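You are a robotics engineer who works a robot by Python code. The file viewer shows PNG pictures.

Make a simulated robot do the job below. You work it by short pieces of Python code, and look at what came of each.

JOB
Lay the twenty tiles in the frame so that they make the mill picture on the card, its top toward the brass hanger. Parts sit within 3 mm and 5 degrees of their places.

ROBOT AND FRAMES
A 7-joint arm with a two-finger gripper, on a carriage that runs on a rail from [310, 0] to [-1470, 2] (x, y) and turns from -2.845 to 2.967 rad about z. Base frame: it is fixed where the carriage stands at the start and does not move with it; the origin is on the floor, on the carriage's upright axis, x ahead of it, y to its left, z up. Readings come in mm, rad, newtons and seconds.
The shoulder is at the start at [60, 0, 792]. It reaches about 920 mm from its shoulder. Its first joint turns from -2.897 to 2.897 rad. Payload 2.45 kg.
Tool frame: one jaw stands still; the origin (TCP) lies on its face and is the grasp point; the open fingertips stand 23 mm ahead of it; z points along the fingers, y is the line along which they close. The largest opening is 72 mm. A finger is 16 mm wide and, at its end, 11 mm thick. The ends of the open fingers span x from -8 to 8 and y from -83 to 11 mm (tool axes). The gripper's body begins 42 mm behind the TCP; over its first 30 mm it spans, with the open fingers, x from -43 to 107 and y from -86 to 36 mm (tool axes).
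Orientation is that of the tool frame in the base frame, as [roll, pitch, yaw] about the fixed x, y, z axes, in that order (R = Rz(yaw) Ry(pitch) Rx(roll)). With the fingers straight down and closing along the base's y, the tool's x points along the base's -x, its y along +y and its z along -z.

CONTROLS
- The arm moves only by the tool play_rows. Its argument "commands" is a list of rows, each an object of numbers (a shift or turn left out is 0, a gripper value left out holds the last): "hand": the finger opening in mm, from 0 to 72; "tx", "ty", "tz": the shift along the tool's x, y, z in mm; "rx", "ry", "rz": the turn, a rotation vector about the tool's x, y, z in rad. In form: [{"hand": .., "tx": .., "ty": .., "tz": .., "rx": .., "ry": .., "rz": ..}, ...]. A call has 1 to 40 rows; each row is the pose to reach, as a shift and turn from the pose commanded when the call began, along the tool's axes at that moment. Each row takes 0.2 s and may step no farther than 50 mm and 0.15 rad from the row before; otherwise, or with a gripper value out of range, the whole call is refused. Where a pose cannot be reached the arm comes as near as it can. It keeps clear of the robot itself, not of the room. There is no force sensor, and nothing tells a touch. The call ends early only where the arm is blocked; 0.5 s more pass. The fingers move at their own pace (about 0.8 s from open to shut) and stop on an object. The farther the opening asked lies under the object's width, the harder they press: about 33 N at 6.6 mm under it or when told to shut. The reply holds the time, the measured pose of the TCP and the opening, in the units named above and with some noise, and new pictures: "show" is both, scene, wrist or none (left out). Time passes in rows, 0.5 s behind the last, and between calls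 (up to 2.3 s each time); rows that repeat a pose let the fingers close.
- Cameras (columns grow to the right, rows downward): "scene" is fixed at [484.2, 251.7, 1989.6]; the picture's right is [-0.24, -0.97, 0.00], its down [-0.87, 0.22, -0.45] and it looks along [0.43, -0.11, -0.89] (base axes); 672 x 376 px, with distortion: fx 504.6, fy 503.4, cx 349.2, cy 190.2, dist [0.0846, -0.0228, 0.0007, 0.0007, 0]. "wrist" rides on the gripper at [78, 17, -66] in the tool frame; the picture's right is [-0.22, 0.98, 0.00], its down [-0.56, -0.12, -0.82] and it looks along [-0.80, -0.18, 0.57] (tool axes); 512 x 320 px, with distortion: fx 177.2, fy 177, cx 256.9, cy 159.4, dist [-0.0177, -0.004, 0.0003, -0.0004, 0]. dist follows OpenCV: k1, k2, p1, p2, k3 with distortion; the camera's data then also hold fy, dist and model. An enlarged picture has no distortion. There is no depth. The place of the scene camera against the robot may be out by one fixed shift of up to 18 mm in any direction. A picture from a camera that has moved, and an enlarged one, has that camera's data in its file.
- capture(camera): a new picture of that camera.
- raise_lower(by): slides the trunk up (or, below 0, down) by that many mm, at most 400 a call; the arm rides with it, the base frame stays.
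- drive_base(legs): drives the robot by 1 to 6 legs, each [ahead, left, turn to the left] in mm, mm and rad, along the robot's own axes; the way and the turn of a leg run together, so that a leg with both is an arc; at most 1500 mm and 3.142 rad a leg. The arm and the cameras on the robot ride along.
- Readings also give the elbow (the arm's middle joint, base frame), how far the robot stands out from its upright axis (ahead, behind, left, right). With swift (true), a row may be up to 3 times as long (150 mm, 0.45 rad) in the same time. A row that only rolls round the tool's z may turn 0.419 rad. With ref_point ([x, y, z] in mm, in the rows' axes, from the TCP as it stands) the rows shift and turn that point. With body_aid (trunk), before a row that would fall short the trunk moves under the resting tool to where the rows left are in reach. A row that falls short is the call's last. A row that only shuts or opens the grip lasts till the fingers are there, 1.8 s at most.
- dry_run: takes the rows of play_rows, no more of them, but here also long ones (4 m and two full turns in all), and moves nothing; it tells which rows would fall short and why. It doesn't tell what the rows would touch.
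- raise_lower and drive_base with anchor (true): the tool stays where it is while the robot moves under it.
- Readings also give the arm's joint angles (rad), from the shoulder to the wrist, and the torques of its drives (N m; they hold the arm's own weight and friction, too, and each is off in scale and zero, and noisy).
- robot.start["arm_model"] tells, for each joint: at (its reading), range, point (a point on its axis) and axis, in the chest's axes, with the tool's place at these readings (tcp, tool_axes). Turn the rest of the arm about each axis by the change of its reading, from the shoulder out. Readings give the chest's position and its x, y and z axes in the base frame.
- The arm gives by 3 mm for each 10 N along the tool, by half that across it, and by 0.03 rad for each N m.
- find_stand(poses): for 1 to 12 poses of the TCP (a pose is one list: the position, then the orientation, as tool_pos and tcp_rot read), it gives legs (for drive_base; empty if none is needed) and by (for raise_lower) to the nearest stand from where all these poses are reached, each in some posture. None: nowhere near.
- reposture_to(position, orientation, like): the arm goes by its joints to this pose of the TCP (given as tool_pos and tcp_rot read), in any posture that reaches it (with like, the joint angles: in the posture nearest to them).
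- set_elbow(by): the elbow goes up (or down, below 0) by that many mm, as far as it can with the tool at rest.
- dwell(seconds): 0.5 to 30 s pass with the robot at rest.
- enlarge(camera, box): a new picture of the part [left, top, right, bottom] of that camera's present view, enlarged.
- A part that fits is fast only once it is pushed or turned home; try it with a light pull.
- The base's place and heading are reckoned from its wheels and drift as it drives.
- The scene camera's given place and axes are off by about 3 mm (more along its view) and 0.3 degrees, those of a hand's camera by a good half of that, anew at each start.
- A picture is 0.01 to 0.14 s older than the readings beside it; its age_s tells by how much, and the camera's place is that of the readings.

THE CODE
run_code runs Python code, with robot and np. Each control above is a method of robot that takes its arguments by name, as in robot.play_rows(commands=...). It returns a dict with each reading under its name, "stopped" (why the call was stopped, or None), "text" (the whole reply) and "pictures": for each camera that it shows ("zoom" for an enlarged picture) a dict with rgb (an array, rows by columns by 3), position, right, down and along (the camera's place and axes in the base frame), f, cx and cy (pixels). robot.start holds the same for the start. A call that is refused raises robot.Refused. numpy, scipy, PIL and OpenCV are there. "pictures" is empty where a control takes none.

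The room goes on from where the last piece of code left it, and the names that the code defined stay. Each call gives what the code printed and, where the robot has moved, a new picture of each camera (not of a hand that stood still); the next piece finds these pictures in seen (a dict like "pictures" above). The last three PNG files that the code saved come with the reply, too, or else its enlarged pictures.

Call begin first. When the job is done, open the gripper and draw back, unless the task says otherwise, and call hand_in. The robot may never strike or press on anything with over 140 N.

Request:
begin()

```text
The code runs in /workdir/runs/start0.
clock: 0.0
tool_pos: [432.2, -179.2, 1165.5]
tcp_rot: [-3.141, -0.001, -3.141]
width: 72.0
joint angles: [0.257, 0.248, -0.295, 0.899, -1.047, 2.674, -1.635]
joint torques: [0.04, -14.39, -1.42, -6.63, 0.02, -0.05, -0.09]
elbow: [187.5, -43.7, 1177.0]
trunk travel left (down, up): [-275.0, 315.0]
robot x, y, heading: [-1.3, -0.7, 0.0]
stands out: [520.0, 1681.0, 225.0, 265.0]
chest position: [0.4, 1.1, 792.2]
chest axes: [[1.0, 0.0, 0.0], [0.0, 1.0, 0.0], [0.0, 0.0, 1.0]]
at 0 s; pictures: scene, wrist
```

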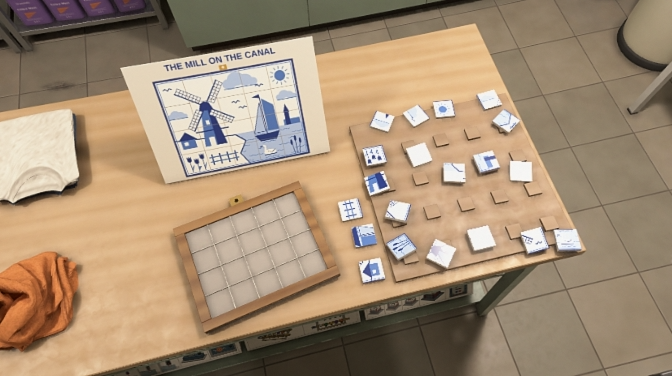

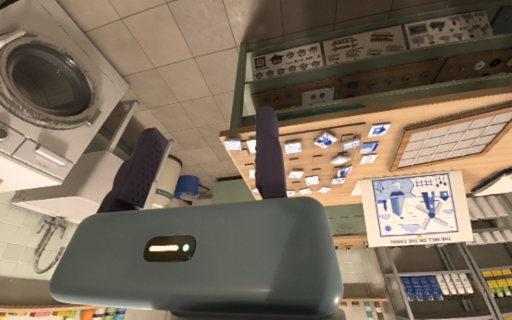

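```python
import numpy as np, cv2
from PIL import Image
print(robot.start.keys())
print(robot.start['arm_model'])
for k,v in robot.start['pictures'].items():
    print(k,{a:b for a,b in v.items() if a!='rgb'})
r=robot.enlarge(camera='scene',box=[120,30,340,190]); print(r['text'])
Image.fromarray(r['pictures']['zoom']['rgb']).save('card.png'); print({a:b for a,b in r['pictures']['zoom'].items() if a!='rgb'}, r['pictures']['zoom']['rgb'].shape)
r=robot.enlarge(camera='scene',box=[330,80,600,300])
Image.fromarray(r['pictures']['zoom']['rgb']).save('tiles.png')
r=robot.enlarge(camera='scene',box=[160,170,350,340])
Image.fromarray(r['pictures']['zoom']['rgb']).save('frame.png')
```

```text
dict_keys(['stopped', 'text', 'clock', 'tool_pos', 'tcp_rot', 'width', 'joint angles', 'joint torques', 'elbow', 'trunk travel left (down, up)', 'robot x, y, heading', 'stands out', 'chest position', 'chest axes', 'pictures', 'arm_model'])
{'at': [0.25709, 0.24836, -0.29531, 0.89919, -1.0465, 2.67297, -1.63607], 'range': [[-2.86234, 2.86234], [-1.46608, 2.05949], [-2.56563, 2.56563], [0.03491, 2.56563], [-2.86234, 2.86234], [-2.86234, 2.86234], [-3.00197, 3.00197]], 'point': [[60.0, 0.0, -168.4], [60.0, 0.0, 0.0], [88.9, -7.6, 118.0], [188.0, -45.2, 384.4], [257.7, -80.7, 462.5], [432.2, -178.6, 554.9], [432.3, -178.6, 484.9]], 'axis': [[0.0, 0.0, -1.0], [0.2543, 0.9671, 0.0], [0.2377, -0.0625, 0.9693], [0.5161, 0.8535, -0.0716], [0.7921, -0.4438, 0.4191], [0.8642, -0.0566, -0.4999], [0.0003, 0.0, -1.0]], 'slides': [False, False, False, False, False, False, False], 'tcp': [432.3, -178.6, 373.3], 'tool_axes': [[-1.0, 0.0001, -0.0003], [0.0001, 1.0, 0.0], [0.0003, 0.0, -1.0]]}
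scene {'position': array([ 484.2,  251.7, 1989.6]), 'right': array([-0.2434, -0.9699,  0.    ]), 'down': array([-0.8678,  0.2178, -0.4466]), 'along': array([ 0.4332, -0.1087, -0.8947]), 'f': 504.6, 'cx': 349.2, 'cy': 190.2, 'fy': 503.4, 'dist': array([ 0.0846, -0.0228,  0.0007,  0.0007,  0.    ]), 'model': 'radial', 'age_s': 0.02}
wrist {'position': array([ 355.4, -161.7, 1230. ]), 'right': array([ 2.163e-01,  9.763e-01, -2.000e-04]), 'down': array([ 0.5602, -0.1239,  0.8191]), 'along': array([ 0.7996, -0.1773, -0.5738]), 'f': 177.2, 'cx': 256.9, 'cy': 159.4, 'fy': 177.0, 'dist': array([-0.0177, -0.004 ,  0.0003, -0.0004,  0.    ]), 'model': 'radial', 'age_s': 0.046}
2.37 times; it has an f, cx and cy of its own
{'position': array([ 484.2,  251.7, 1989.6]), 'right': array([-0.2434, -0.9699,  0.    ]), 'down': array([-0.8678,  0.2178, -0.4466]), 'along': array([ 0.4332, -0.1087, -0.8947]), 'f': 1196.9, 'cx': 614.5, 'cy': 377.9, 'age_s': 0.02} (378, 672, 3)
at 0 s; pictures: card.png, tiles.png, frame.png
```

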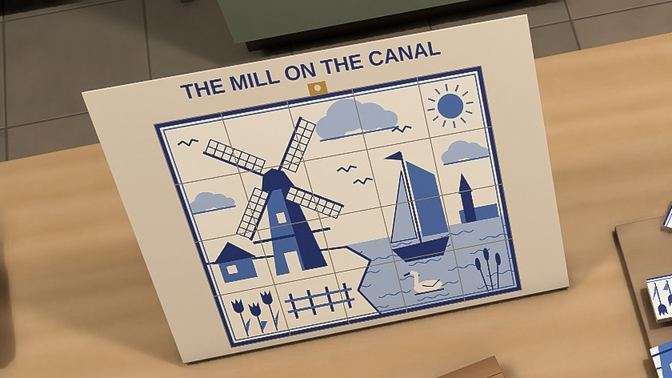

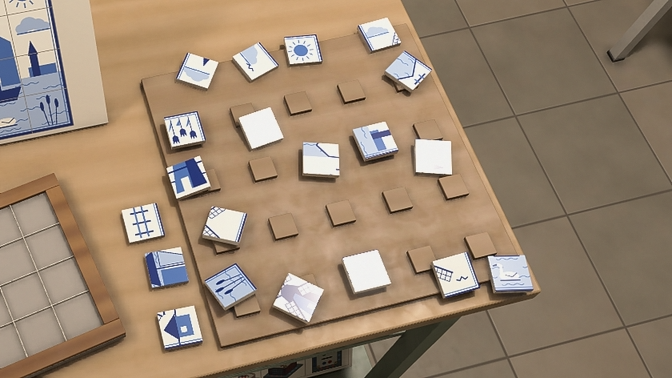

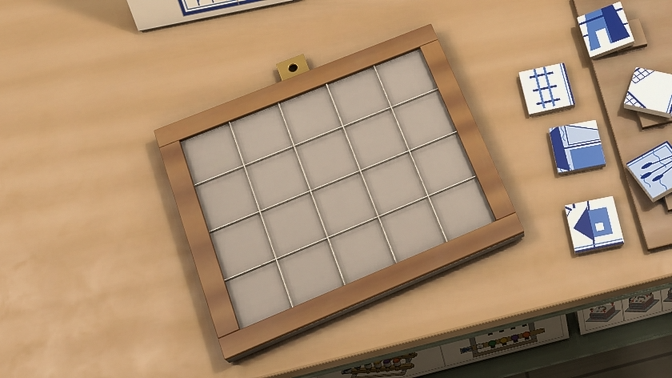

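```python
def zoom(box,name,cam='scene'):
    r=robot.enlarge(camera=cam,box=box); z=r['pictures']['zoom']
    if name: Image.fromarray(z['rgb']).save(name)
    return z
z1=zoom([350,85,470,185],'a.png'); z2=zoom([440,85,560,185],'b.png'); z3=zoom([330,185,470,295],'c.png')
```

```text
at 0 s; pictures: a.png, b.png, c.png
```

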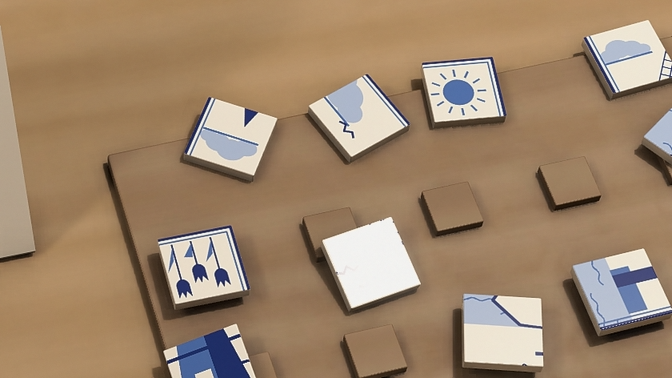

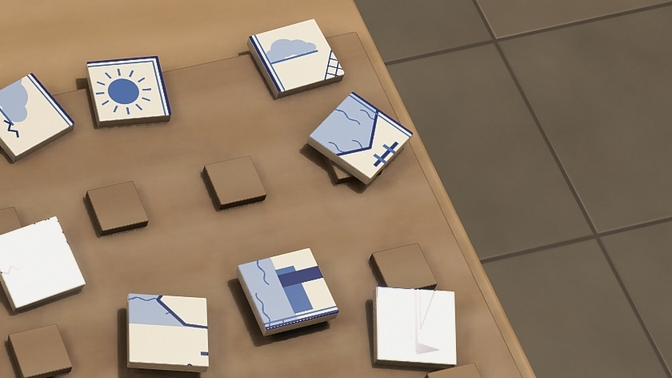

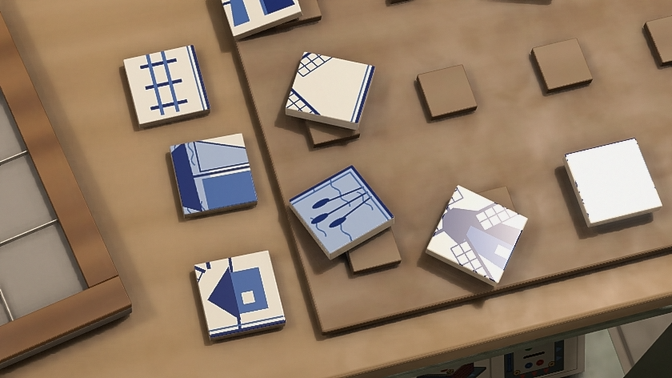

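```python
z4=zoom([460,190,590,280],'a.png'); z5=zoom([170,190,282,260],'b.png'); z6=zoom([250,240,362,320],'c.png')
```

```text
at 0 s; pictures: a.png, b.png, c.png
```

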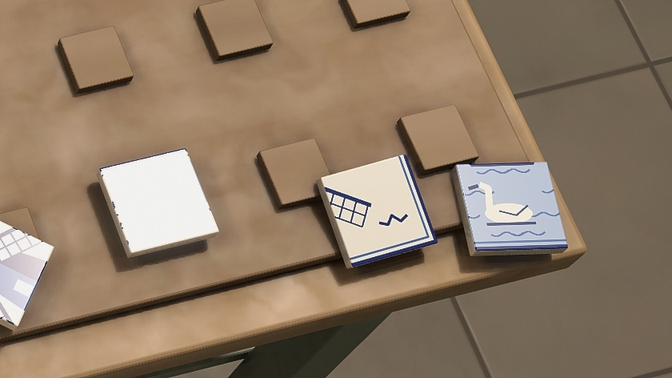

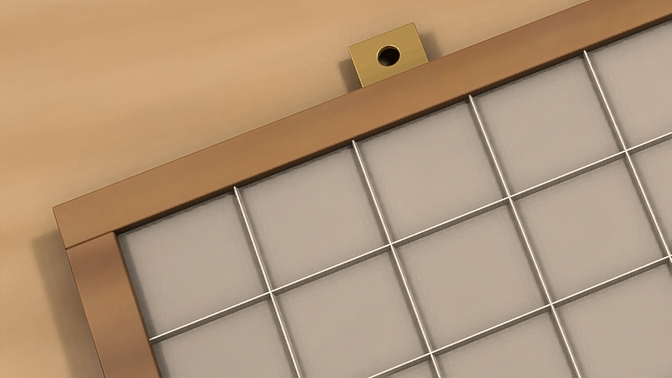

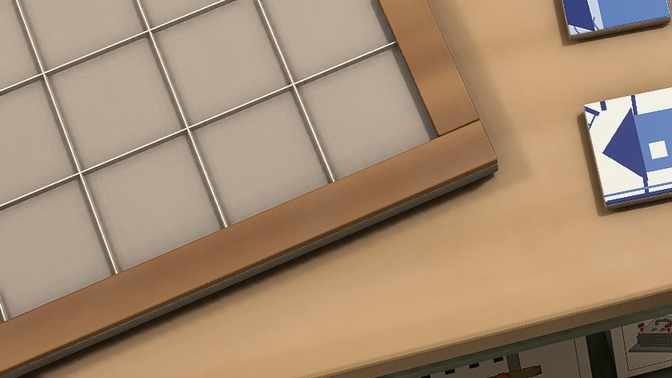

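```python
from scipy.spatial.transform import Rotation as Rot
np.set_printoptions(precision=2,suppress=True,linewidth=160)
def ray(c,uv):
    uv=np.atleast_2d(np.array(uv,float))
    if 'dist' in c and c['dist'] is not None:
        K=np.array([[c['f'],0,c['cx']],[0,c.get('fy',c['f']),c['cy']],[0,0,1]])
        n=cv2.undistortPoints(uv.reshape(-1,1,2),K,np.array(c['dist'],float)).reshape(-1,2)
    else:
        n=(uv-[c['cx'],c['cy']])/[c['f'],c.get('fy',c['f'])]
    d=n[:,:1]*np.array(c['right'])+n[:,1:]*np.array(c['down'])+np.array(c['along'])
    return d/np.linalg.norm(d,axis=1,keepdims=True)
def onz(c,uv,z):
    d=ray(c,uv); p=np.array(c['position'])
    return p+d*((z-p[2])/d[:,2:])
def proj(c,P):
    P=np.atleast_2d(P)-np.array(c['position'])
    x=P@c['right']/(P@c['along']); y=P@c['down']/(P@c['along'])
    if 'dist' in c and c['dist'] is not None:
        k1,k2,p1,p2,k3=c['dist']; r2=x*x+y*y; k=1+k1*r2+k2*r2**2+k3*r2**3
        x,y=x*k+2*p1*x*y+p2*(r2+2*x*x), y*k+p1*(r2+2*y*y)+2*p2*x*y
    return np.stack([c['f']*x+c['cx'],c.get('fy',c['f'])*y+c['cy']],1)
def tri(obs):
    A=np.zeros((3,3));b=np.zeros(3)
    for c,uv in obs:
        d=ray(c,uv)[0]; M=np.eye(3)-np.outer(d,d); A+=M; b+=M@np.array(c['position'])
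    P=np.linalg.solve(A,b)
    return P,[float(np.linalg.norm(np.cross(P-c['position'],ray(c,uv)[0]))) for c,uv in obs]
S0=robot.start['pictures']['scene']; W0=robot.start['pictures']['wrist']
w1=zoom([290,105,410,200],'a.png','wrist'); w2=zoom([380,90,512,190],'b.png','wrist'); w3=zoom([355,165,480,255],'c.png','wrist')
print(w1['rgb'].shape,w1['f'])
```

```text
(320, 512, 3) 585.0
at 0 s; pictures: a.png, b.png, c.png
```

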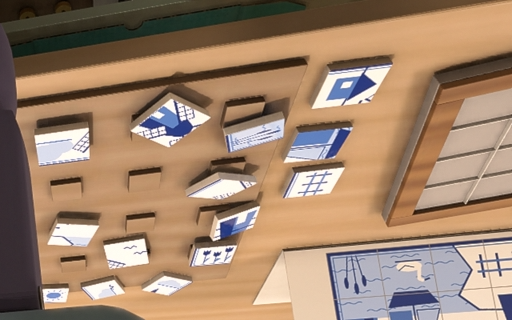

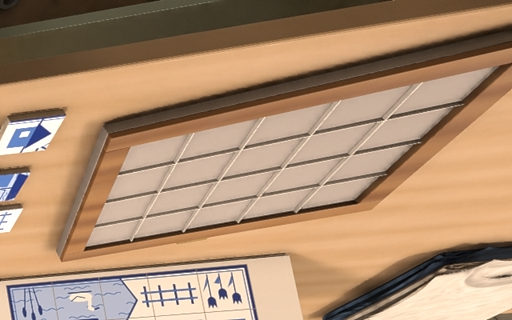

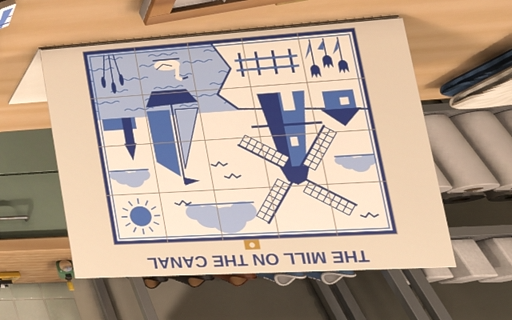

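```python
print(tri([(z6,(497,163)),(w2,(107,131))]))
print(tri([(z3,(324,332)),(w1,(305,64))]))
print(tri([(z3,(284,317)),(w1,(326,66))]))
print(tri([(z3,(199,54)),(w1,(327,193))]))
print(tri([(z5,(53,208)),(w2,(356,203))]))
for nm,uv in dict(a=(173,228),b=(299,182),c=(340,274),d=(205,333),e=(350,126),f=(585,251),g=(505,92),h=(396,281),card1=(166,183),card2=(330,152)).items():
    print(nm,onz(S0,uv,900))
```

```text
(array([825.  , 189.67, 852.3 ]), [3.8062902626203723, 3.806290262620505])
(array([777.64,  67.72, 850.46]), [3.212787190852431, 3.212787190852204])
(array([795.15,  91.01, 842.22]), [4.91480287486154, 4.914802874861652])
(array([971.18, 115.5 , 881.39]), [21.09719279628092, 21.097192796281007])
(array([1040.48,  554.16,  841.75]), [2.151441164899959, 2.1514411649000995])
a [[1016.08  536.98  900.  ]]
b [[1063.16  232.28  900.  ]]
c [[814.34 189.98 900.  ]]
d [[760.88 493.24 900.  ]]
e [[1190.87   72.26  900.  ]]
f [[ 735.81 -355.09  900.  ]]
g [[1193.68 -350.64  900.  ]]
h [[768.97  73.82 900.  ]]
card1 [[1138.05  542.29  900.  ]]
card2 [[1127.57  139.9   900.  ]]
at 0 s; pictures: none, as the robot has not moved
```

```python
px=[(382,121),(415,115),(443,108),(488,99),(506,121),(374,155),(418,154),(454,172),(486,161),(521,170),(376,183),(397,211),(349,209),(364,235),(372,270),(401,246),(441,253),(481,238),(534,240),(567,239)]
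for p in px:
    P=onz(S0,p,860)[0]
    r=robot.find_stand(poses=[[P[0],P[1],P[2]+20,np.pi,0,np.pi]])
    print(p,P,r['text'][:200].replace('\n',' | '))
for p in [(186,232),(293,193),(326,268),(212,318)]:
    P=onz(S0,p,850)[0]
    r=robot.find_stand(poses=[[P[0],P[1],P[2]+20,np.pi,0,np.pi]])
    print(p,P,r['text'][:200].replace('\n',' | '))
```

```text
(382, 121) [1211.37  -21.41  860.  ] legs: None | by: None
(415, 115) [1208.19 -112.71  860.  ] legs: None | by: None
(443, 108) [1211.35 -192.7   860.  ] legs: None | by: None
(488, 99) [1209.21 -319.98  860.  ] legs: None | by: None
(506, 121) [1129.75 -340.08  860.  ] legs: None | by: None
(374, 155) [1114.61   27.27  860.  ] legs: None | by: None
(418, 154) [1089.66  -83.9   860.  ] legs: None | by: None
(454, 172) [1016.64 -156.08  860.  ] legs: [[306.9, -0.4, 0.0]] | by: 200.0
(486, 161) [1027.21 -245.46  860.  ] legs: None | by: None
(521, 170) [ 981.05 -320.61  860.  ] legs: [[306.9, -0.4, 0.0]] | by: 200.0
(376, 183) [1034.41   44.03  860.  ] legs: [[306.9, -0.4, 0.0]] | by: 200.0
(397, 211) [947.31  14.82 860.  ] legs: [[306.9, -0.4, 0.0]] | by: 200.0
(349, 209) [981.09 127.53 860.  ] legs: [[306.9, -0.4, 0.0]] | by: 200.0
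(364, 235) [906.   109.35 860.  ] legs: [[306.9, -0.4, 0.0]] | by: 100.0
(372, 270) [817.75 113.66 860.  ] legs: [[226.4, -0.3, 0.0]] | by: 100.0
(401, 246) [857.87  31.61 860.  ] legs: [[306.9, -0.4, 0.0]] | by: 0.0
(441, 253) [818.71 -54.19 860.  ] legs: [[226.4, -0.3, 0.0]] | by: 100.0
(481, 238) [ 831.8  -157.96  860.  ] legs: [[306.9, -0.4, 0.0]] | by: 0.0
(534, 240) [ 797.69 -275.96  860.  ] legs: [[306.9, -0.4, 0.0]] | by: 0.0
(567, 239) [ 782.05 -350.78  860.  ] legs: [[306.9, -0.4, 0.0]] | by: 100.0
(186, 232) [1022.4   521.21  850.  ] legs: None | by: None
(293, 193) [1062.74  252.26  850.  ] legs: None | by: None
(326, 268) [851.52 215.49 850.  ] legs: [[306.9, -0.4, 0.0]] | by: 0.0
(212, 318) [802.1  485.89 850.  ] legs: [[306.9, -0.4, 0.0]] | by: 200.0
at 0 s; pictures: scene, wrist
```

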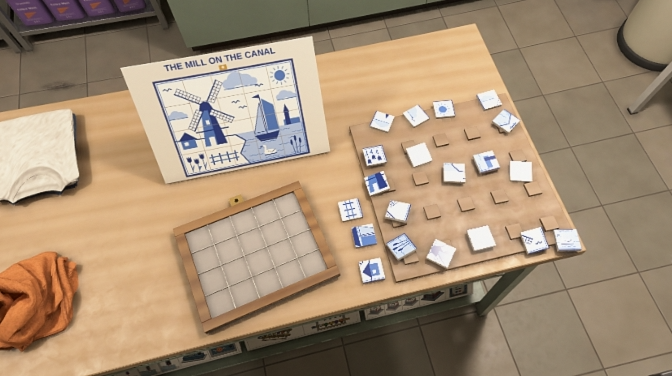

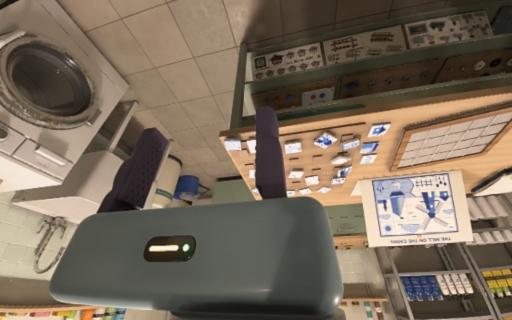

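```python
import time
r=robot.raise_lower(by=190); print(r['text'])
r=robot.drive_base(legs=[[311,0,0]]); print(r['text'])
```

```text
clock: 2.8
tool_pos: [433.3, -179.5, 1355.4]
tcp_rot: [-3.141, -0.001, -3.141]
width: 72.0
joint angles: [0.262, 0.25, -0.29, 0.894, -1.056, 2.683, -1.644]
joint torques: [0.07, -14.09, -1.21, -7.07, -0.05, 0.01, -0.11]
elbow: [187.9, -45.7, 1365.3]
trunk travel left (down, up): [-465.0, 125.0]
robot x, y, heading: [-1.3, -0.7, 0.0]
stands out: [520.0, 1681.0, 225.0, 265.0]
chest position: [0.9, -0.2, 981.1]
chest axes: [[1.0, 0.0, -0.0001], [0.0, 1.0, 0.0], [0.0001, 0.0, 1.0]]
clock: 5.2
tool_pos: [738.0, -179.2, 1356.0]
tcp_rot: [-3.141, -0.001, -3.141]
width: 72.0
joint angles: [0.262, 0.25, -0.29, 0.892, -1.058, 2.686, -1.646]
joint torques: [0.03, -14.41, -1.21, -6.78, 0.03, -0.05, -0.06]
elbow: [496.4, -46.4, 1363.8]
trunk travel left (down, up): [-464.0, 126.0]
robot x, y, heading: [302.9, -2.0, 0.005]
stands out: [486.0, 1987.0, 225.0, 265.0]
chest position: [305.9, 0.1, 980.9]
chest axes: [[1.0, 0.0, 0.0002], [0.0, 1.0, 0.0], [-0.0002, 0.0, 1.0]]
at 5 s; pictures: scene, wrist
```

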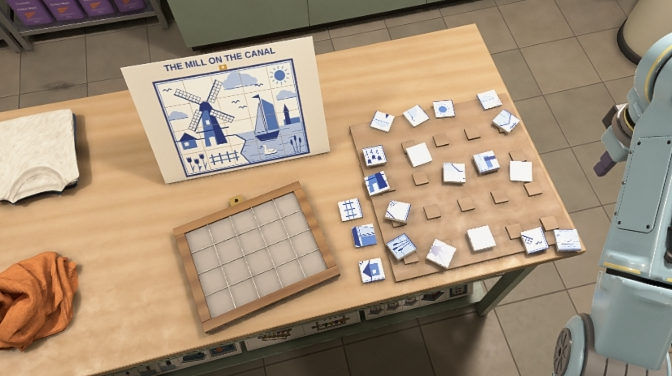

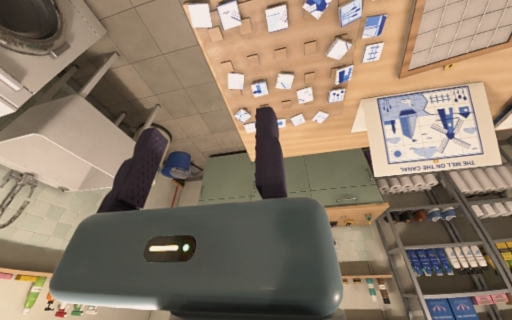

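```python
AM=robot.start['arm_model']
Q0=np.array(AM['at']); AX=np.array(AM['axis']); AX/=np.linalg.norm(AX,axis=1,keepdims=True); PT=np.array(AM['point']); RNG=np.array(AM['range'])
T0=np.array(AM['tcp']); R0=np.array(AM['tool_axes']).T
def fk(q,full=False):
    R=np.eye(3); t=np.zeros(3); pts=[];axs=[]
    for i in range(7):
        pts.append(R@PT[i]+t); axs.append(R@AX[i])
        Ri=Rot.from_rotvec(AX[i]*(q[i]-Q0[i])).as_matrix()
        t=R@(PT[i]-Ri@PT[i])+t; R=R@Ri
    if full: return R@T0+t,R@R0,np.array(pts),np.array(axs)
    return R@T0+t,R@R0
def Rof(rpy): return Rot.from_euler('xyz',rpy).as_matrix()
def rpyof(R): return Rot.from_matrix(R).as_euler('xyz')
for q4 in [0.035,0.1,0.2,0.25,0.3,0.4,0.5,0.7]:
    q=Q0.copy(); q[3]=q4; p,R,pts,axs=fk(q,True); print(q4,np.linalg.norm(pts[5]-pts[1]))
L=[]
for i in range(10):
    r=robot.dwell(seconds=0.5); L.append(list(r['tool_pos'])+list(r['tcp_rot'])+list(r['chest position'])+[r['robot x, y, heading'][2]])
L=np.array(L); np.set_printoptions(precision=4); print(L); print(r['joint angles'], r['width'])
p,R=fk(np.array(r['joint angles'])); print(p+r['chest position'])
print(r.keys())
np.set_printoptions(precision=2)
```

```text
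0.035 731.1756583059546
0.1 732.8742961403054
0.2 733.9944448022569
0.25 733.8749912971464
0.3 733.3025245734312
0.4 730.8003288489006
0.5 726.494345126304
0.7 712.5203686867729
[[ 738.2   -177.6   1355.3     -3.141   -0.001   -3.141  306.      -0.9    981.2      0.006]
 [ 738.2   -177.6   1355.3     -3.141   -0.001   -3.141  306.      -0.9    981.2      0.006]
 [ 738.2   -177.6   1355.3     -3.141   -0.001   -3.141  306.      -0.9    981.2      0.006]
 [ 738.2   -177.6   1355.3     -3.141   -0.001   -3.141  306.      -0.9    981.2      0.006]
 [ 738.2   -177.6   1355.3     -3.141   -0.001   -3.141  306.      -0.9    981.2      0.006]
 [ 738.2   -177.6   1355.3     -3.141   -0.001   -3.141  306.      -0.9    981.2      0.006]
 [ 738.2   -177.6   1355.3     -3.141   -0.001   -3.141  306.      -0.9    981.2      0.006]
 [ 738.2   -177.6   1355.3     -3.141   -0.001   -3.141  306.      -0.9    981.2      0.006]
 [ 738.2   -177.6   1355.3     -3.141   -0.001   -3.141  306.      -0.9    981.2      0.006]
 [ 738.2   -177.6   1355.3     -3.141   -0.001   -3.141  306.      -0.9    981.2      0.006]]
[0.262, 0.25, -0.29, 0.892, -1.059, 2.686, -1.648] 72.0
[ 738.0799 -179.7089 1355.7258]
dict_keys(['stopped', 'text', 'clock', 'tool_pos', 'tcp_rot', 'width', 'joint angles', 'joint torques', 'elbow', 'trunk travel left (down, up)', 'robot x, y, heading', 'stands out', 'chest position', 'chest axes', 'pictures'])
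at 10 s; pictures: scene, wrist
```

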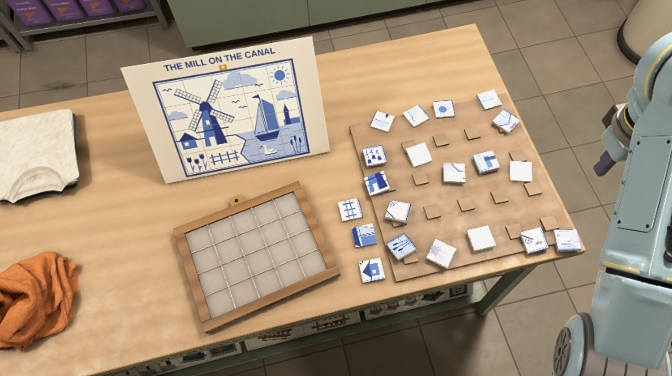

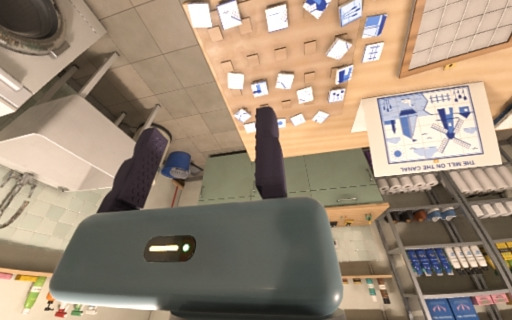

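```python
from scipy.optimize import least_squares
D=np.pi/180
def Rpl(psi,th):
    psi*=D; th*=D
    z=np.array([np.sin(th)*np.cos(psi),np.sin(th)*np.sin(psi),-np.cos(th)])
    x=np.array([np.cos(th)*np.cos(psi),np.cos(th)*np.sin(psi),np.sin(th)])
    return np.stack([x,np.cross(z,x),z],1)
CH=np.array([306,0,981.])
def ik(p,R,q0,ch=None,w=1.0):
    ch=CH if ch is None else ch
    def f(q):
        pp,RR=fk(q)
        return np.r_[pp+ch-p,300*Rot.from_matrix(RR@R.T).as_rotvec(),w*(q[2]-q0[2]),0.01*(q-q0)]
    s=least_squares(f,np.clip(q0,RNG[:,0]+.01,RNG[:,1]-.01),bounds=(RNG[:,0],RNG[:,1]))
    return s.x,np.linalg.norm(s.fun[:6])
for q0 in [np.array([0,.9,0,.9,-1,1.5,1.]),np.array([0,.9,0,.9,1,-1.5,-1.]),np.array([0,.9,0,.9,1,-1.5,2.]),np.array([0,.9,0,.9,-1,1.5,-2.])]:
    print('branch',q0)
    for p,psi,th in [((900,0,1050),0,30),((900,100,860),0,0),((900,100,860),90,0),((900,100,860),-90,0),((1000,470,860),9,28),((850,250,860),9,28),((1190,-20,860),0,45),((800,-300,860),0,0)]:
        q,e=ik(np.array(p,float),Rpl(psi,th),q0); print(p,psi,th,q,round(e,1),fk(q,True)[2][3]+CH)
```

```text
branch [ 0.   0.9  0.   0.9 -1.   1.5  1. ]
(900, 0, 1050) 0 30 [-0.01  0.29 -0.01  1.88 -0.12  0.52  3.  ] 0.0 [ 519.99    0.95 1358.46]
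(900, 100, 860) 0 0 [-0.27  0.73 -0.12  1.68 -0.1   0.85  3.  ] 0.0 [ 656.33   74.77 1257.24]
(900, 100, 860) 90 0 [-0.18  0.73  0.    1.68 -0.22  0.85  1.53] 0.0 [ 659.95   54.99 1258.05]
(900, 100, 860) -90 0 [-0.18  0.73  0.    1.68 -0.22  0.85 -1.61] 0.0 [ 659.96   54.98 1258.05]
(1000, 470, 860) 9 28 [-0.98  1.45 -1.36  0.66  0.89  1.24  3.  ] 0.0 [ 621.85  314.75 1021.83]
(850, 250, 860) 9 28 [-0.81  0.67 -0.36  1.99  0.52  0.08  3.  ] 0.0 [ 569.5   192.39 1277.25]
(1190, -20, 860) 0 45 [ 0.03  1.18 -0.    0.86 -0.03  0.37  2.97] 0.0 [ 755.43  -11.24 1101.05]
(800, -300, 860) 0 0 [ 0.6   0.7  -0.    1.75 -0.21  0.81  2.33] 0.0 [ 605.4  -165.52 1266.45]
branch [ 0.   0.9  0.   0.9  1.  -1.5 -1. ]
(900, 0, 1050) 0 30 [-0.16  0.3  -0.19  1.88 -2.86 -0.52  0.  ] 0.0 [ 520.21   16.89 1358.  ]
(900, 100, 860) 0 0 [-0.17  1.47  1.26  0.03  2.86 -2.48  1.17] 159.2 [ 759.08  104.58 1008.26]
(900, 100, 860) 90 0 [ 0.17  0.8   0.54  1.68  2.86 -0.94 -0.71] 0.0 [ 678.18  -32.24 1241.18]
(900, 100, 860) -90 0 [-0.19  0.73 -0.    1.68 -0.22  0.85 -1.61] 0.0 [ 659.95   55.04 1258.05]
(1000, 470, 860) 9 28 [-0.69  1.22 -0.    0.66 -0.59  1.   -2.71] 0.0 [ 669.51  252.08 1083.62]
(850, 250, 860) 9 28 [-0.78  0.66 -0.33  1.99 -2.86 -0.07  0.17] 0.0 [ 572.26  187.5  1278.48]
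(1190, -20, 860) 0 45 [ 0.01  1.18 -0.06  0.86 -2.86 -0.37 -0.07] 0.0 [ 755.59   -5.13 1100.93]
(800, -300, 860) 0 0 [ 0.95  0.76  0.52  1.75  2.86 -0.9   0.06] 0.0 [ 557.68 -237.6  1251.17]
branch [ 0.   0.9  0.   0.9  1.  -1.5  2. ]
(900, 0, 1050) 0 30 [ 0.44  0.33  0.55  1.88  2.86 -0.56  0.51] 0.0 [ 522.19  -50.82 1354.11]
(900, 100, 860) 0 0 [ 0.17  0.8   0.54  1.68  2.86 -0.94  0.86] 0.0 [ 678.17  -32.22 1241.2 ]
(900, 100, 860) 90 0 [-0.19  0.73 -0.    1.68 -0.22  0.85  1.53] 0.0 [ 659.95   55.01 1258.05]
(900, 100, 860) -90 0 [ 0.17  0.8   0.54  1.68  2.86 -0.94  2.43] 0.0 [ 678.19  -32.21 1241.18]
(1000, 470, 860) 9 28 [-0.63  1.23  0.2   0.66  2.86 -1.03  1.06] 0.0 [ 679.5   240.15 1082.17]
(850, 250, 860) 9 28 [-0.53  0.64  0.    1.99  1.91 -0.21  1.67] 0.0 [ 600.58  138.71 1284.19]
(1190, -20, 860) 0 45 [ 0.11  1.19  0.21  0.86  2.86 -0.38  0.3 ] 0.0 [ 754.79  -33.79 1098.87]
(800, -300, 860) 0 0 [ 0.95  0.76  0.52  1.75  2.86 -0.9   0.06] 0.0 [ 557.68 -237.6  1251.17]
branch [ 0.   0.9  0.   0.9 -1.   1.5 -2. ]
(900, 0, 1050) 0 30 [ 0.33  0.31  0.42  1.88 -0.46  0.54 -3.  ] 0.0 [ 521.19  -37.49 1356.1 ]
(900, 100, 860) 0 0 [-0.04  0.74  0.22  1.68 -0.45  0.86 -3.  ] 0.0 [ 666.87   19.58 1255.38]
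(900, 100, 860) 90 0 [-0.22  0.73 -0.06  1.68 -2.86 -0.85 -1.21] 0.0 [ 658.25   64.1  1257.9 ]
(900, 100, 860) -90 0 [-0.19  0.73  0.    1.68 -0.22  0.85 -1.61] 0.0 [ 659.95   55.02 1258.05]
(1000, 470, 860) 9 28 [-0.69  1.22  0.    0.66 -0.59  1.   -2.71] 0.0 [ 669.52  252.06 1083.62]
(850, 250, 860) 9 28 [-0.53  0.64  0.    1.99 -1.33  0.21 -1.58] 0.0 [ 600.52  138.83 1284.18]
(1190, -20, 860) 0 45 [ 0.12  1.19  0.24  0.86 -0.54  0.39 -3.  ] 0.0 [ 754.71  -37.1  1098.12]
(800, -300, 860) 0 0 [ 1.3   1.05  1.17  1.88 -1.57  1.22 -3.  ] 42.5 [ 494.84 -337.3  1170.26]
at 10 s; pictures: none, as the robot has not moved
```

```python
for q0 in [np.array([0,.9,0.9,.9,2.2,-1.0,1.]),np.array([0,.9,-0.9,.9,-2.2,-1.0,-0.5])]:
    print('branch',q0)
    for p,psi,th in [((900,0,1050),0,30),((900,0,1000),0,55),((900,100,860),0,0),((900,100,860),0,28),((1000,470,860),9,28),((1030,270,860),9,28),((830,470,860),9,28),((870,250,860),9,28),((1190,-20,860),0,45),((1190,-320,860),-20,52),((800,-300,860),0,0),((800,-300,860),0,28)]:
        q,e=ik(np.array(p,float),Rpl(psi,th),q0); print(p,psi,th,q,round(e,1),fk(q,True)[2][3]+CH)
```

```text
branch [ 0.   0.9  0.9  0.9  2.2 -1.   1. ]
(900, 0, 1050) 0 30 [ 0.69  0.41  0.9   1.88  2.59 -0.65  0.79] 0.0 [ 527.75  -93.95 1343.22]
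(900, 0, 1000) 0 55 [ 0.71  0.49  0.9   2.2   0.83 -0.58  2.42] 0.0 [ 544.56 -115.12 1328.93]
(900, 100, 860) 0 0 [ 0.37  0.93  0.9   1.68  2.59 -1.14  1.17] 0.0 [ 694.11  -94.62 1203.67]
(900, 100, 860) 0 28 [ 0.42  0.85  0.9   2.01  1.66 -0.79  1.83] 0.0 [ 670.32 -101.56 1232.53]
(1000, 470, 860) 9 28 [-0.46  1.33  0.9   0.66  2.21 -1.26  1.31] 0.0 [ 710.08  205.67 1055.19]
(1030, 270, 860) 9 28 [ 0.01  1.13  0.9   1.27  2.05 -0.99  1.31] 0.0 [ 743.99   25.5  1131.54]
(830, 470, 860) 9 28 [-0.39  1.06  0.9   1.47  2.   -1.19  1.96] 0.0 [ 693.41  165.7  1158.6 ]
(870, 250, 860) 9 28 [ 0.1   0.88  0.9   1.93  1.74 -0.88  1.89] 0.0 [ 695.06   -3.69 1221.61]
(1190, -20, 860) 0 45 [ 0.33  1.31  0.9   0.86  1.93 -0.66  0.82] 0.0 [ 753.32  -99.11 1060.71]
(1190, -320, 860) -20 52 [ 0.45  1.52  0.86  0.21  2.36 -0.66  0.29] 6.5 [ 745.35 -149.16  975.26]
(800, -300, 860) 0 0 [ 1.18  0.91  0.9   1.75  2.57 -1.1   0.39] 0.0 [ 522.1  -296.83 1212.77]
(800, -300, 860) 0 28 [ 1.35  0.85  0.9   2.01  2.04 -0.36  0.43] 0.0 [ 466.71 -304.71 1232.4 ]
branch [ 0.   0.9 -0.9  0.9 -2.2 -1.  -0.5]
(900, 0, 1050) 0 30 [-0.69  0.41 -0.9   1.88 -2.25 -0.65 -0.45] 0.0 [ 527.74   93.87 1343.24]
(900, 0, 1000) 0 55 [-0.71  0.48 -0.9   2.2  -0.54 -0.58 -2.12] 0.0 [ 544.55  115.02 1328.97]
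(900, 100, 860) 0 0 [-0.74  0.93 -0.9   1.68 -1.97 -1.14 -0.18] 0.0 [ 637.65  206.85 1203.74]
(900, 100, 860) 0 28 [-0.85  0.84 -0.9   2.01 -1.38 -0.55 -1.04] 0.0 [ 598.42  221.06 1232.61]
(1000, 470, 860) 9 28 [-0.92  1.33 -0.9   0.66 -2.12 -1.07  0.61] 0.0 [ 631.35  300.44 1055.28]
(1030, 270, 860) 9 28 [-0.85  1.13 -0.9   1.27 -1.84 -0.8  -0.19] 0.0 [ 639.03  262.6  1131.63]
(830, 470, 860) 9 28 [-1.37  1.06 -0.9   1.47 -2.16 -0.66  0.34] 0.0 [ 469.31  352.06 1158.68]
(870, 250, 860) 9 28 [-1.13  0.88 -0.9   1.93 -1.55 -0.51 -0.76] 0.0 [ 533.23  283.35 1221.7 ]
(1190, -20, 860) 0 45 [-0.27  1.31 -0.9   0.86 -1.53 -0.69 -0.56] 0.0 [ 758.37   76.61 1060.8 ]
(1190, -320, 860) -20 52 [ 0.3   1.52 -0.84  0.21 -1.96 -0.66 -0.04] 6.5 [ 745.37 -149.13  975.34]
(800, -300, 860) 0 0 [ 0.03  0.91 -0.9   1.75 -1.98 -1.1  -1.01] 0.0 [ 698.78  -41.24 1212.84]
(800, -300, 860) 0 28 [ 0.08  0.85 -0.9   2.01 -1.25 -1.05 -1.72] 0.0 [ 682.26  -54.14 1232.48]
at 10 s; pictures: none, as the robot has not moved
```

```python
QB=np.array([0.5,.6,0.9,1.8,2.2,-0.8,1.])
p=np.array([880.,0,1180]); R=Rpl(0,55)
q,e=ik(p,R,QB); print(q,e)
r=robot.reposture_to(position=p.tolist(),orientation=rpyof(R).tolist(),like=q.tolist()); print(r['text'])
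```

```text
[ 0.86  0.06  0.9   1.96  2.86 -0.22  0.37] 4.607771240366047e-06
clock: 17.3
tool_pos: [879.8, -0.3, 1180.3]
tcp_rot: [-3.137, -0.961, -0.008]
width: 72.0
joint angles: [1.052, 0.086, 1.117, 1.963, 2.688, -0.23, 0.538]
joint torques: [-0.23, -5.96, -0.17, -8.82, 0.16, 0.91, 0.08]
elbow: [419.4, -26.2, 1382.3]
trunk travel left (down, up): [-464.0, 126.0]
robot x, y, heading: [303.9, -2.2, 0.006]
stands out: [598.0, 1987.0, 225.0, 219.0]
chest position: [306.0, -0.7, 981.3]
chest axes: [[1.0, 0.0, -0.0001], [0.0, 1.0, -0.0002], [0.0001, 0.0002, 1.0]]
at 17 s; pictures: scene, wrist
```

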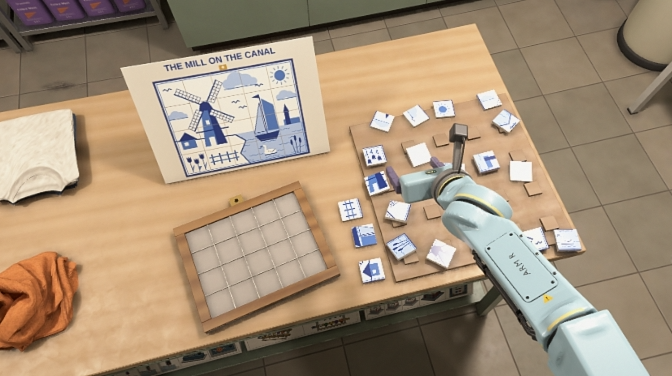

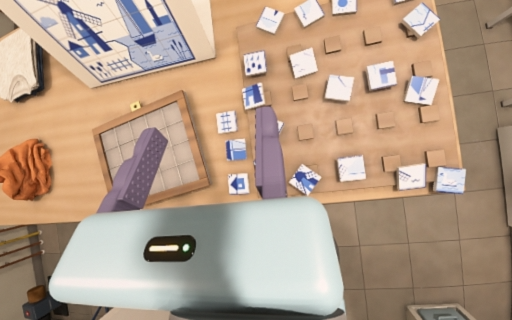

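```python
from scipy.spatial.transform import Slerp
class St: pass
G=St(); G.p=p.copy(); G.R=R.copy(); G.hand=72; G.r=r
def rows_for(way,step=35,astep=0.12,hold=0):
    rows=[]; p0,R0_=G.p,G.R; pc,Rc=p0,R0_; 
    for w in way:
        p1,R1=np.array(w[0],float),w[1]; h=w[2] if len(w)>2 else None; st=w[3] if len(w)>3 else step
        rv=Rot.from_matrix(Rc.T@R1).as_rotvec()
        n=max(1,int(np.ceil(max(np.linalg.norm(p1-pc)/st,np.linalg.norm(rv)/astep)-1e-9)))
        for k in range(1,n+1):
            rows.append((pc+(p1-pc)*k/n,Rc@Rot.from_rotvec(rv*k/n).as_matrix(),h))
        pc,Rc=p1,R1
    rows+= [rows[-1]]*hold
    return rows
def enc(rows,p0,R0_):
    out=[]
    for pp,RR,h in rows:
        t=R0_.T@(pp-p0); rv=Rot.from_matrix(R0_.T@RR).as_rotvec()
        d=dict(tx=t[0],ty=t[1],tz=t[2],rx=rv[0],ry=rv[1],rz=rv[2])
        if h is not None: d['hand']=h
        out.append({k:float(v) for k,v in d.items()})
    return out
class Stop(Exception): pass
def path(way,step=35,astep=0.12,hold=0,check=True,verbose=False):
    rows=rows_for(way,step,astep,hold)
    i=0
    while i<len(rows):
        ch=rows[i:i+40]
        # keep each call's turn under 2.6 rad
        for j,rw in enumerate(ch):
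            if Rot.from_matrix(G.R.T@rw[1]).magnitude()>2.6: ch=ch[:j]; break
        cmds=enc(ch,G.p,G.R)
        r=robot.play_rows(commands=cmds); G.r=r
        for rw in ch:
            if rw[2] is not None: G.hand=rw[2]
        G.p,G.R=ch[-1][0].copy(),ch[-1][1].copy()
        ep=np.array(r['tool_pos'])-G.p; er=Rot.from_matrix(Rof(r['tcp_rot'])@G.R.T).as_rotvec()
        if verbose: print('at',G.p,'err',ep,er/D,'w',r['width'],'q',np.array(r['joint angles']))
        if r['stopped'] or (check and (np.linalg.norm(ep)>6 or np.linalg.norm(er)>0.04)):
            print(r['text']); print('err',ep,er/D)
            if r['stopped']: G.p=np.array(r['tool_pos'],float); G.R=Rof(r['tcp_rot'])
            raise Stop(str(r['stopped']))
        i+=len(ch)
    return r
def goto(p,R=None,hand=None,**k): return path([(p,G.R if R is None else R,hand)],**k)
def dry(way,**k):
    rows=rows_for(way,**k); return robot.dry_run(commands=enc(rows[:40],G.p,G.R))
SZ={'wrist':(512,320),'scene':(672,376)}
def mosaic(cam,box,scale):
    W,H=SZ[cam]; bw,bh=W/scale,H/scale
    nx=max(1,int(np.ceil((box[2]-box[0])/(bw*0.9)))); ny=max(1,int(np.ceil((box[3]-box[1])/(bh*0.9))))
    xs=np.linspace(box[0],box[2]-bw,nx) if nx>1 else [(box[0]+box[2]-bw)/2]; ys=np.linspace(box[1],box[3]-bh,ny) if ny>1 else [(box[1]+box[3]-bh)/2]
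    zs=[]
    for y in ys:
        for x in xs:
            x=min(max(x,0),W-bw); y=min(max(y,0),H-bh)
            zs.append(robot.enlarge(camera=cam,box=[float(x),float(y),float(x+bw),float(y+bh)])['pictures']['zoom'])
    f=np.mean([z['f'] for z in zs])
    x0=min(-z['cx']/z['f'] for z in zs); y0=min(-z['cy']/z['f'] for z in zs)
    x1=max((z['rgb'].shape[1]-z['cx'])/z['f'] for z in zs); y1=max((z['rgb'].shape[0]-z['cy'])/z['f'] for z in zs)
    Wo,Ho=int((x1-x0)*f),int((y1-y0)*f); cx,cy=-x0*f,-y0*f
    acc=np.zeros((Ho,Wo,3),np.float32); ws=np.zeros((Ho,Wo),np.float32)
    for z in zs:
        s=f/z['f']; M=np.array([[s,0,cx-s*z['cx']],[0,s,cy-s*z['cy']]])
        h,w=z['rgb'].shape[:2]; wt=np.minimum.outer(np.minimum(np.arange(h)+1,h-np.arange(h)),np.minimum(np.arange(w)+1,w-np.arange(w))).astype(np.float32)**2
        wt=cv2.warpAffine(wt,M,(Wo,Ho)); acc+=cv2.warpAffine(z['rgb'].astype(np.float32),M,(Wo,Ho),flags=cv2.INTER_CUBIC,borderMode=cv2.BORDER_REPLICATE)*wt[...,None]; ws+=wt
    o={k:np.array(zs[0][k]) for k in ['position','right','down','along']}
    o.update(f=f,cx=cx,cy=cy,rgb=np.clip(acc/np.maximum(ws,1e-6)[...,None],0,255).astype(np.uint8),cam=cam,tp=np.array(G.r['tool_pos']),tR=Rof(G.r['tcp_rot']),cp=G.p.copy(),cR=G.R.copy(),q=np.array(G.r['joint angles']))
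    return o
def save(im,name): Image.fromarray(im).save(name)
t=time.time(); V1=mosaic('wrist',[60,0,500,220],4); print(time.time()-t,V1['rgb'].shape,V1['f']); save(V1['rgb'],'a.png')
```

```text
9.968761682510376 (918, 1814, 3) 662.7
at 17 s; pictures: a.png
```

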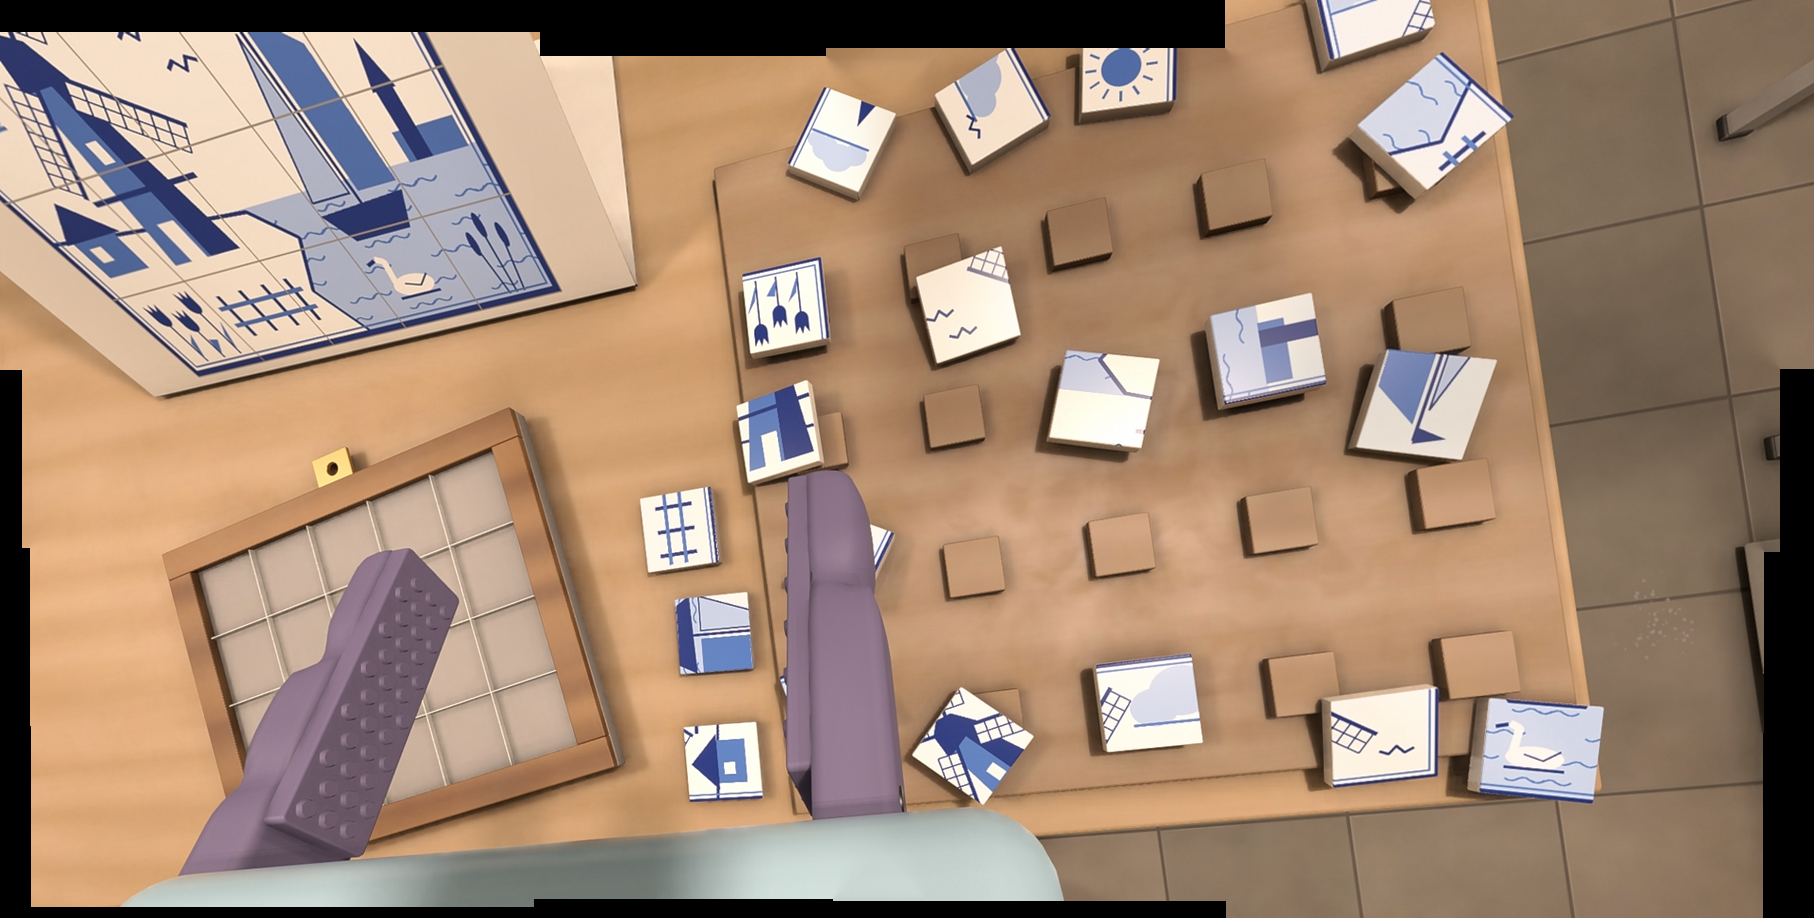

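```python
SC=mosaic('scene',[140,45,320,185],6); save(SC['rgb'],'a.png'); print(SC['rgb'].shape)
SF=mosaic('scene',[165,175,350,340],6); save(SF['rgb'],'b.png')
```

```text
(840, 1075, 3)
at 17 s; pictures: a.png, b.png
```

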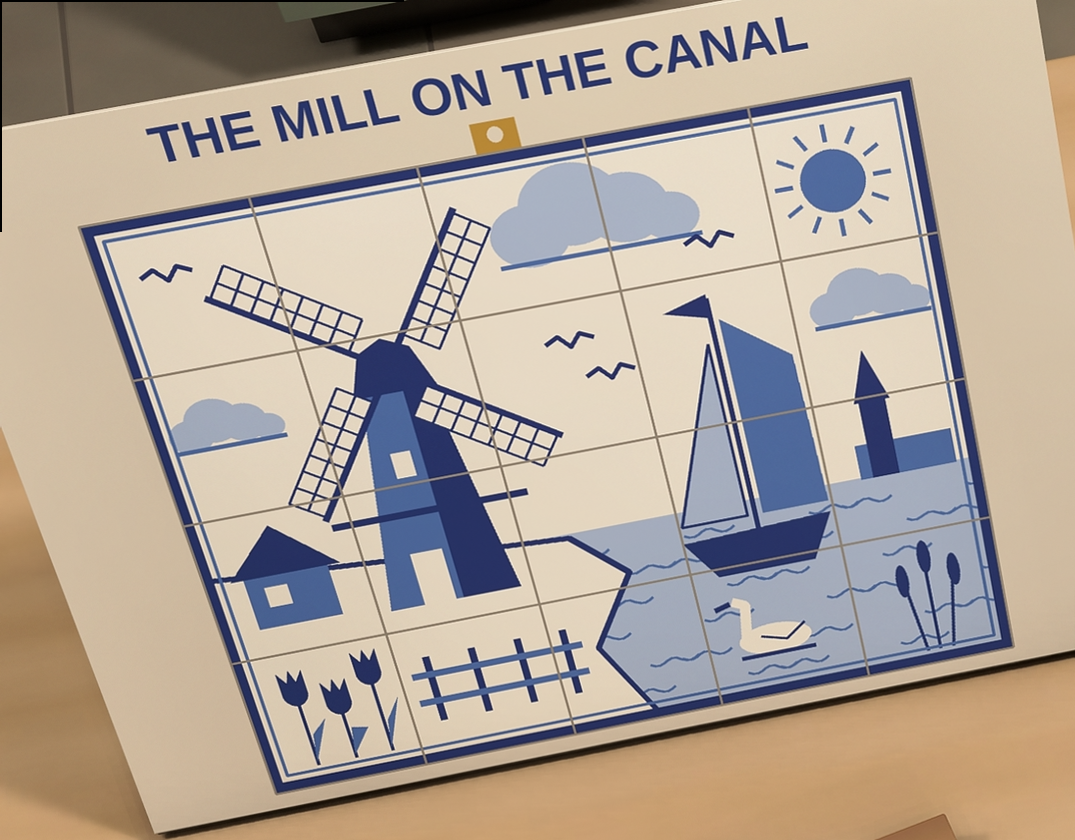

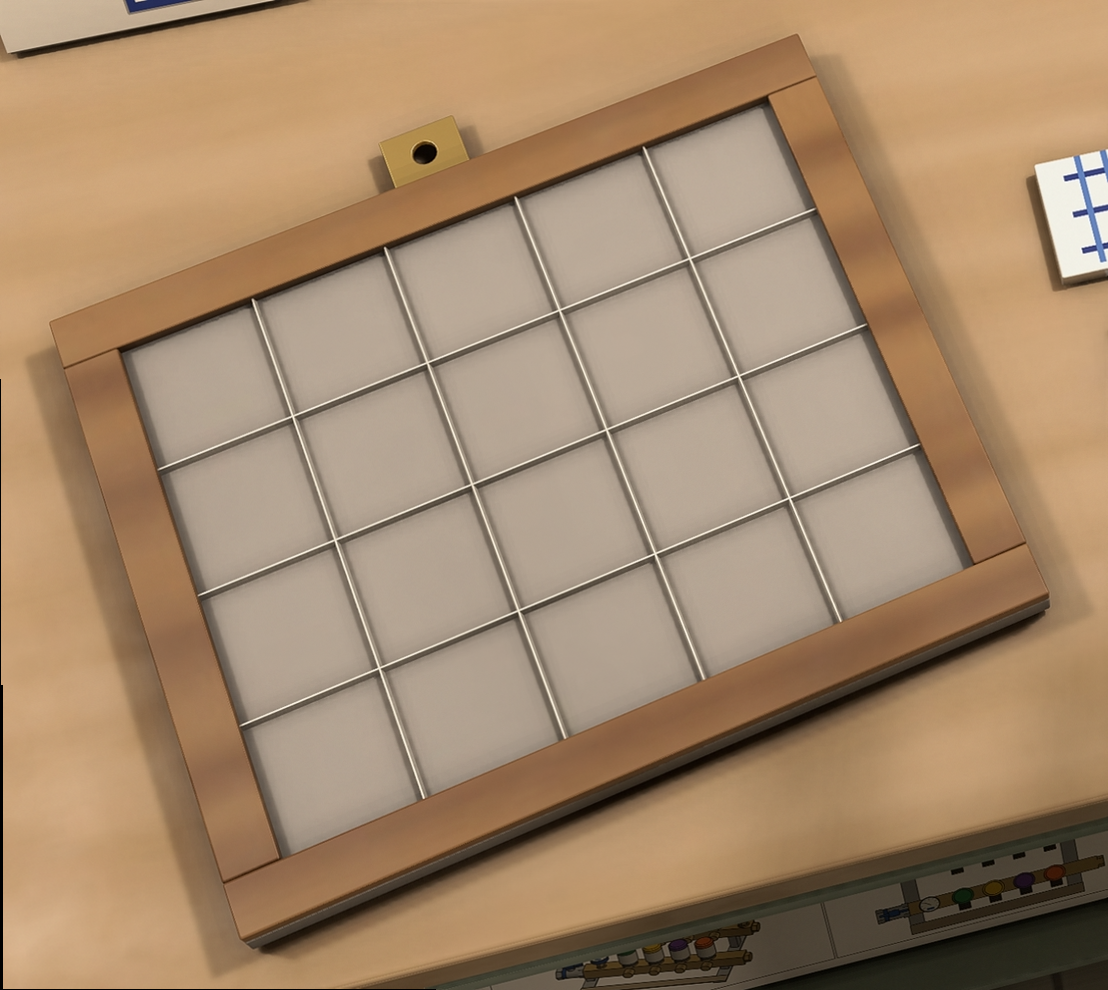

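```python
N=200
src=np.float32([[79.5,227],[911.5,78],[1013,646.5],[276.5,793.5]]); dst=np.float32([[0,0],[5*N,0],[5*N,4*N],[0,4*N]])-0.5
CARD=cv2.warpPerspective(SC['rgb'],cv2.getPerspectiveTransform(src,dst),(5*N,4*N),flags=cv2.INTER_CUBIC); save(CARD,'a.png')
print(dry([((900,300,1020),Rpl(9,30))])['text'])
r=goto((900,300,1020),Rpl(9,30),verbose=True)
F1=mosaic('wrist',[90,0,400,215],4); save(F1['rgb'],'b.png')
```

```text
every row is in reach
at [ 900.  300. 1020.] err [-0.8 -0.7  2.2] [-0.3   0.1   0.01] w 72.0 q [-0.04  0.65  0.84  1.61  2.35 -0.98  1.41]
at 20 s; pictures: scene, wrist, a.png, b.png
```

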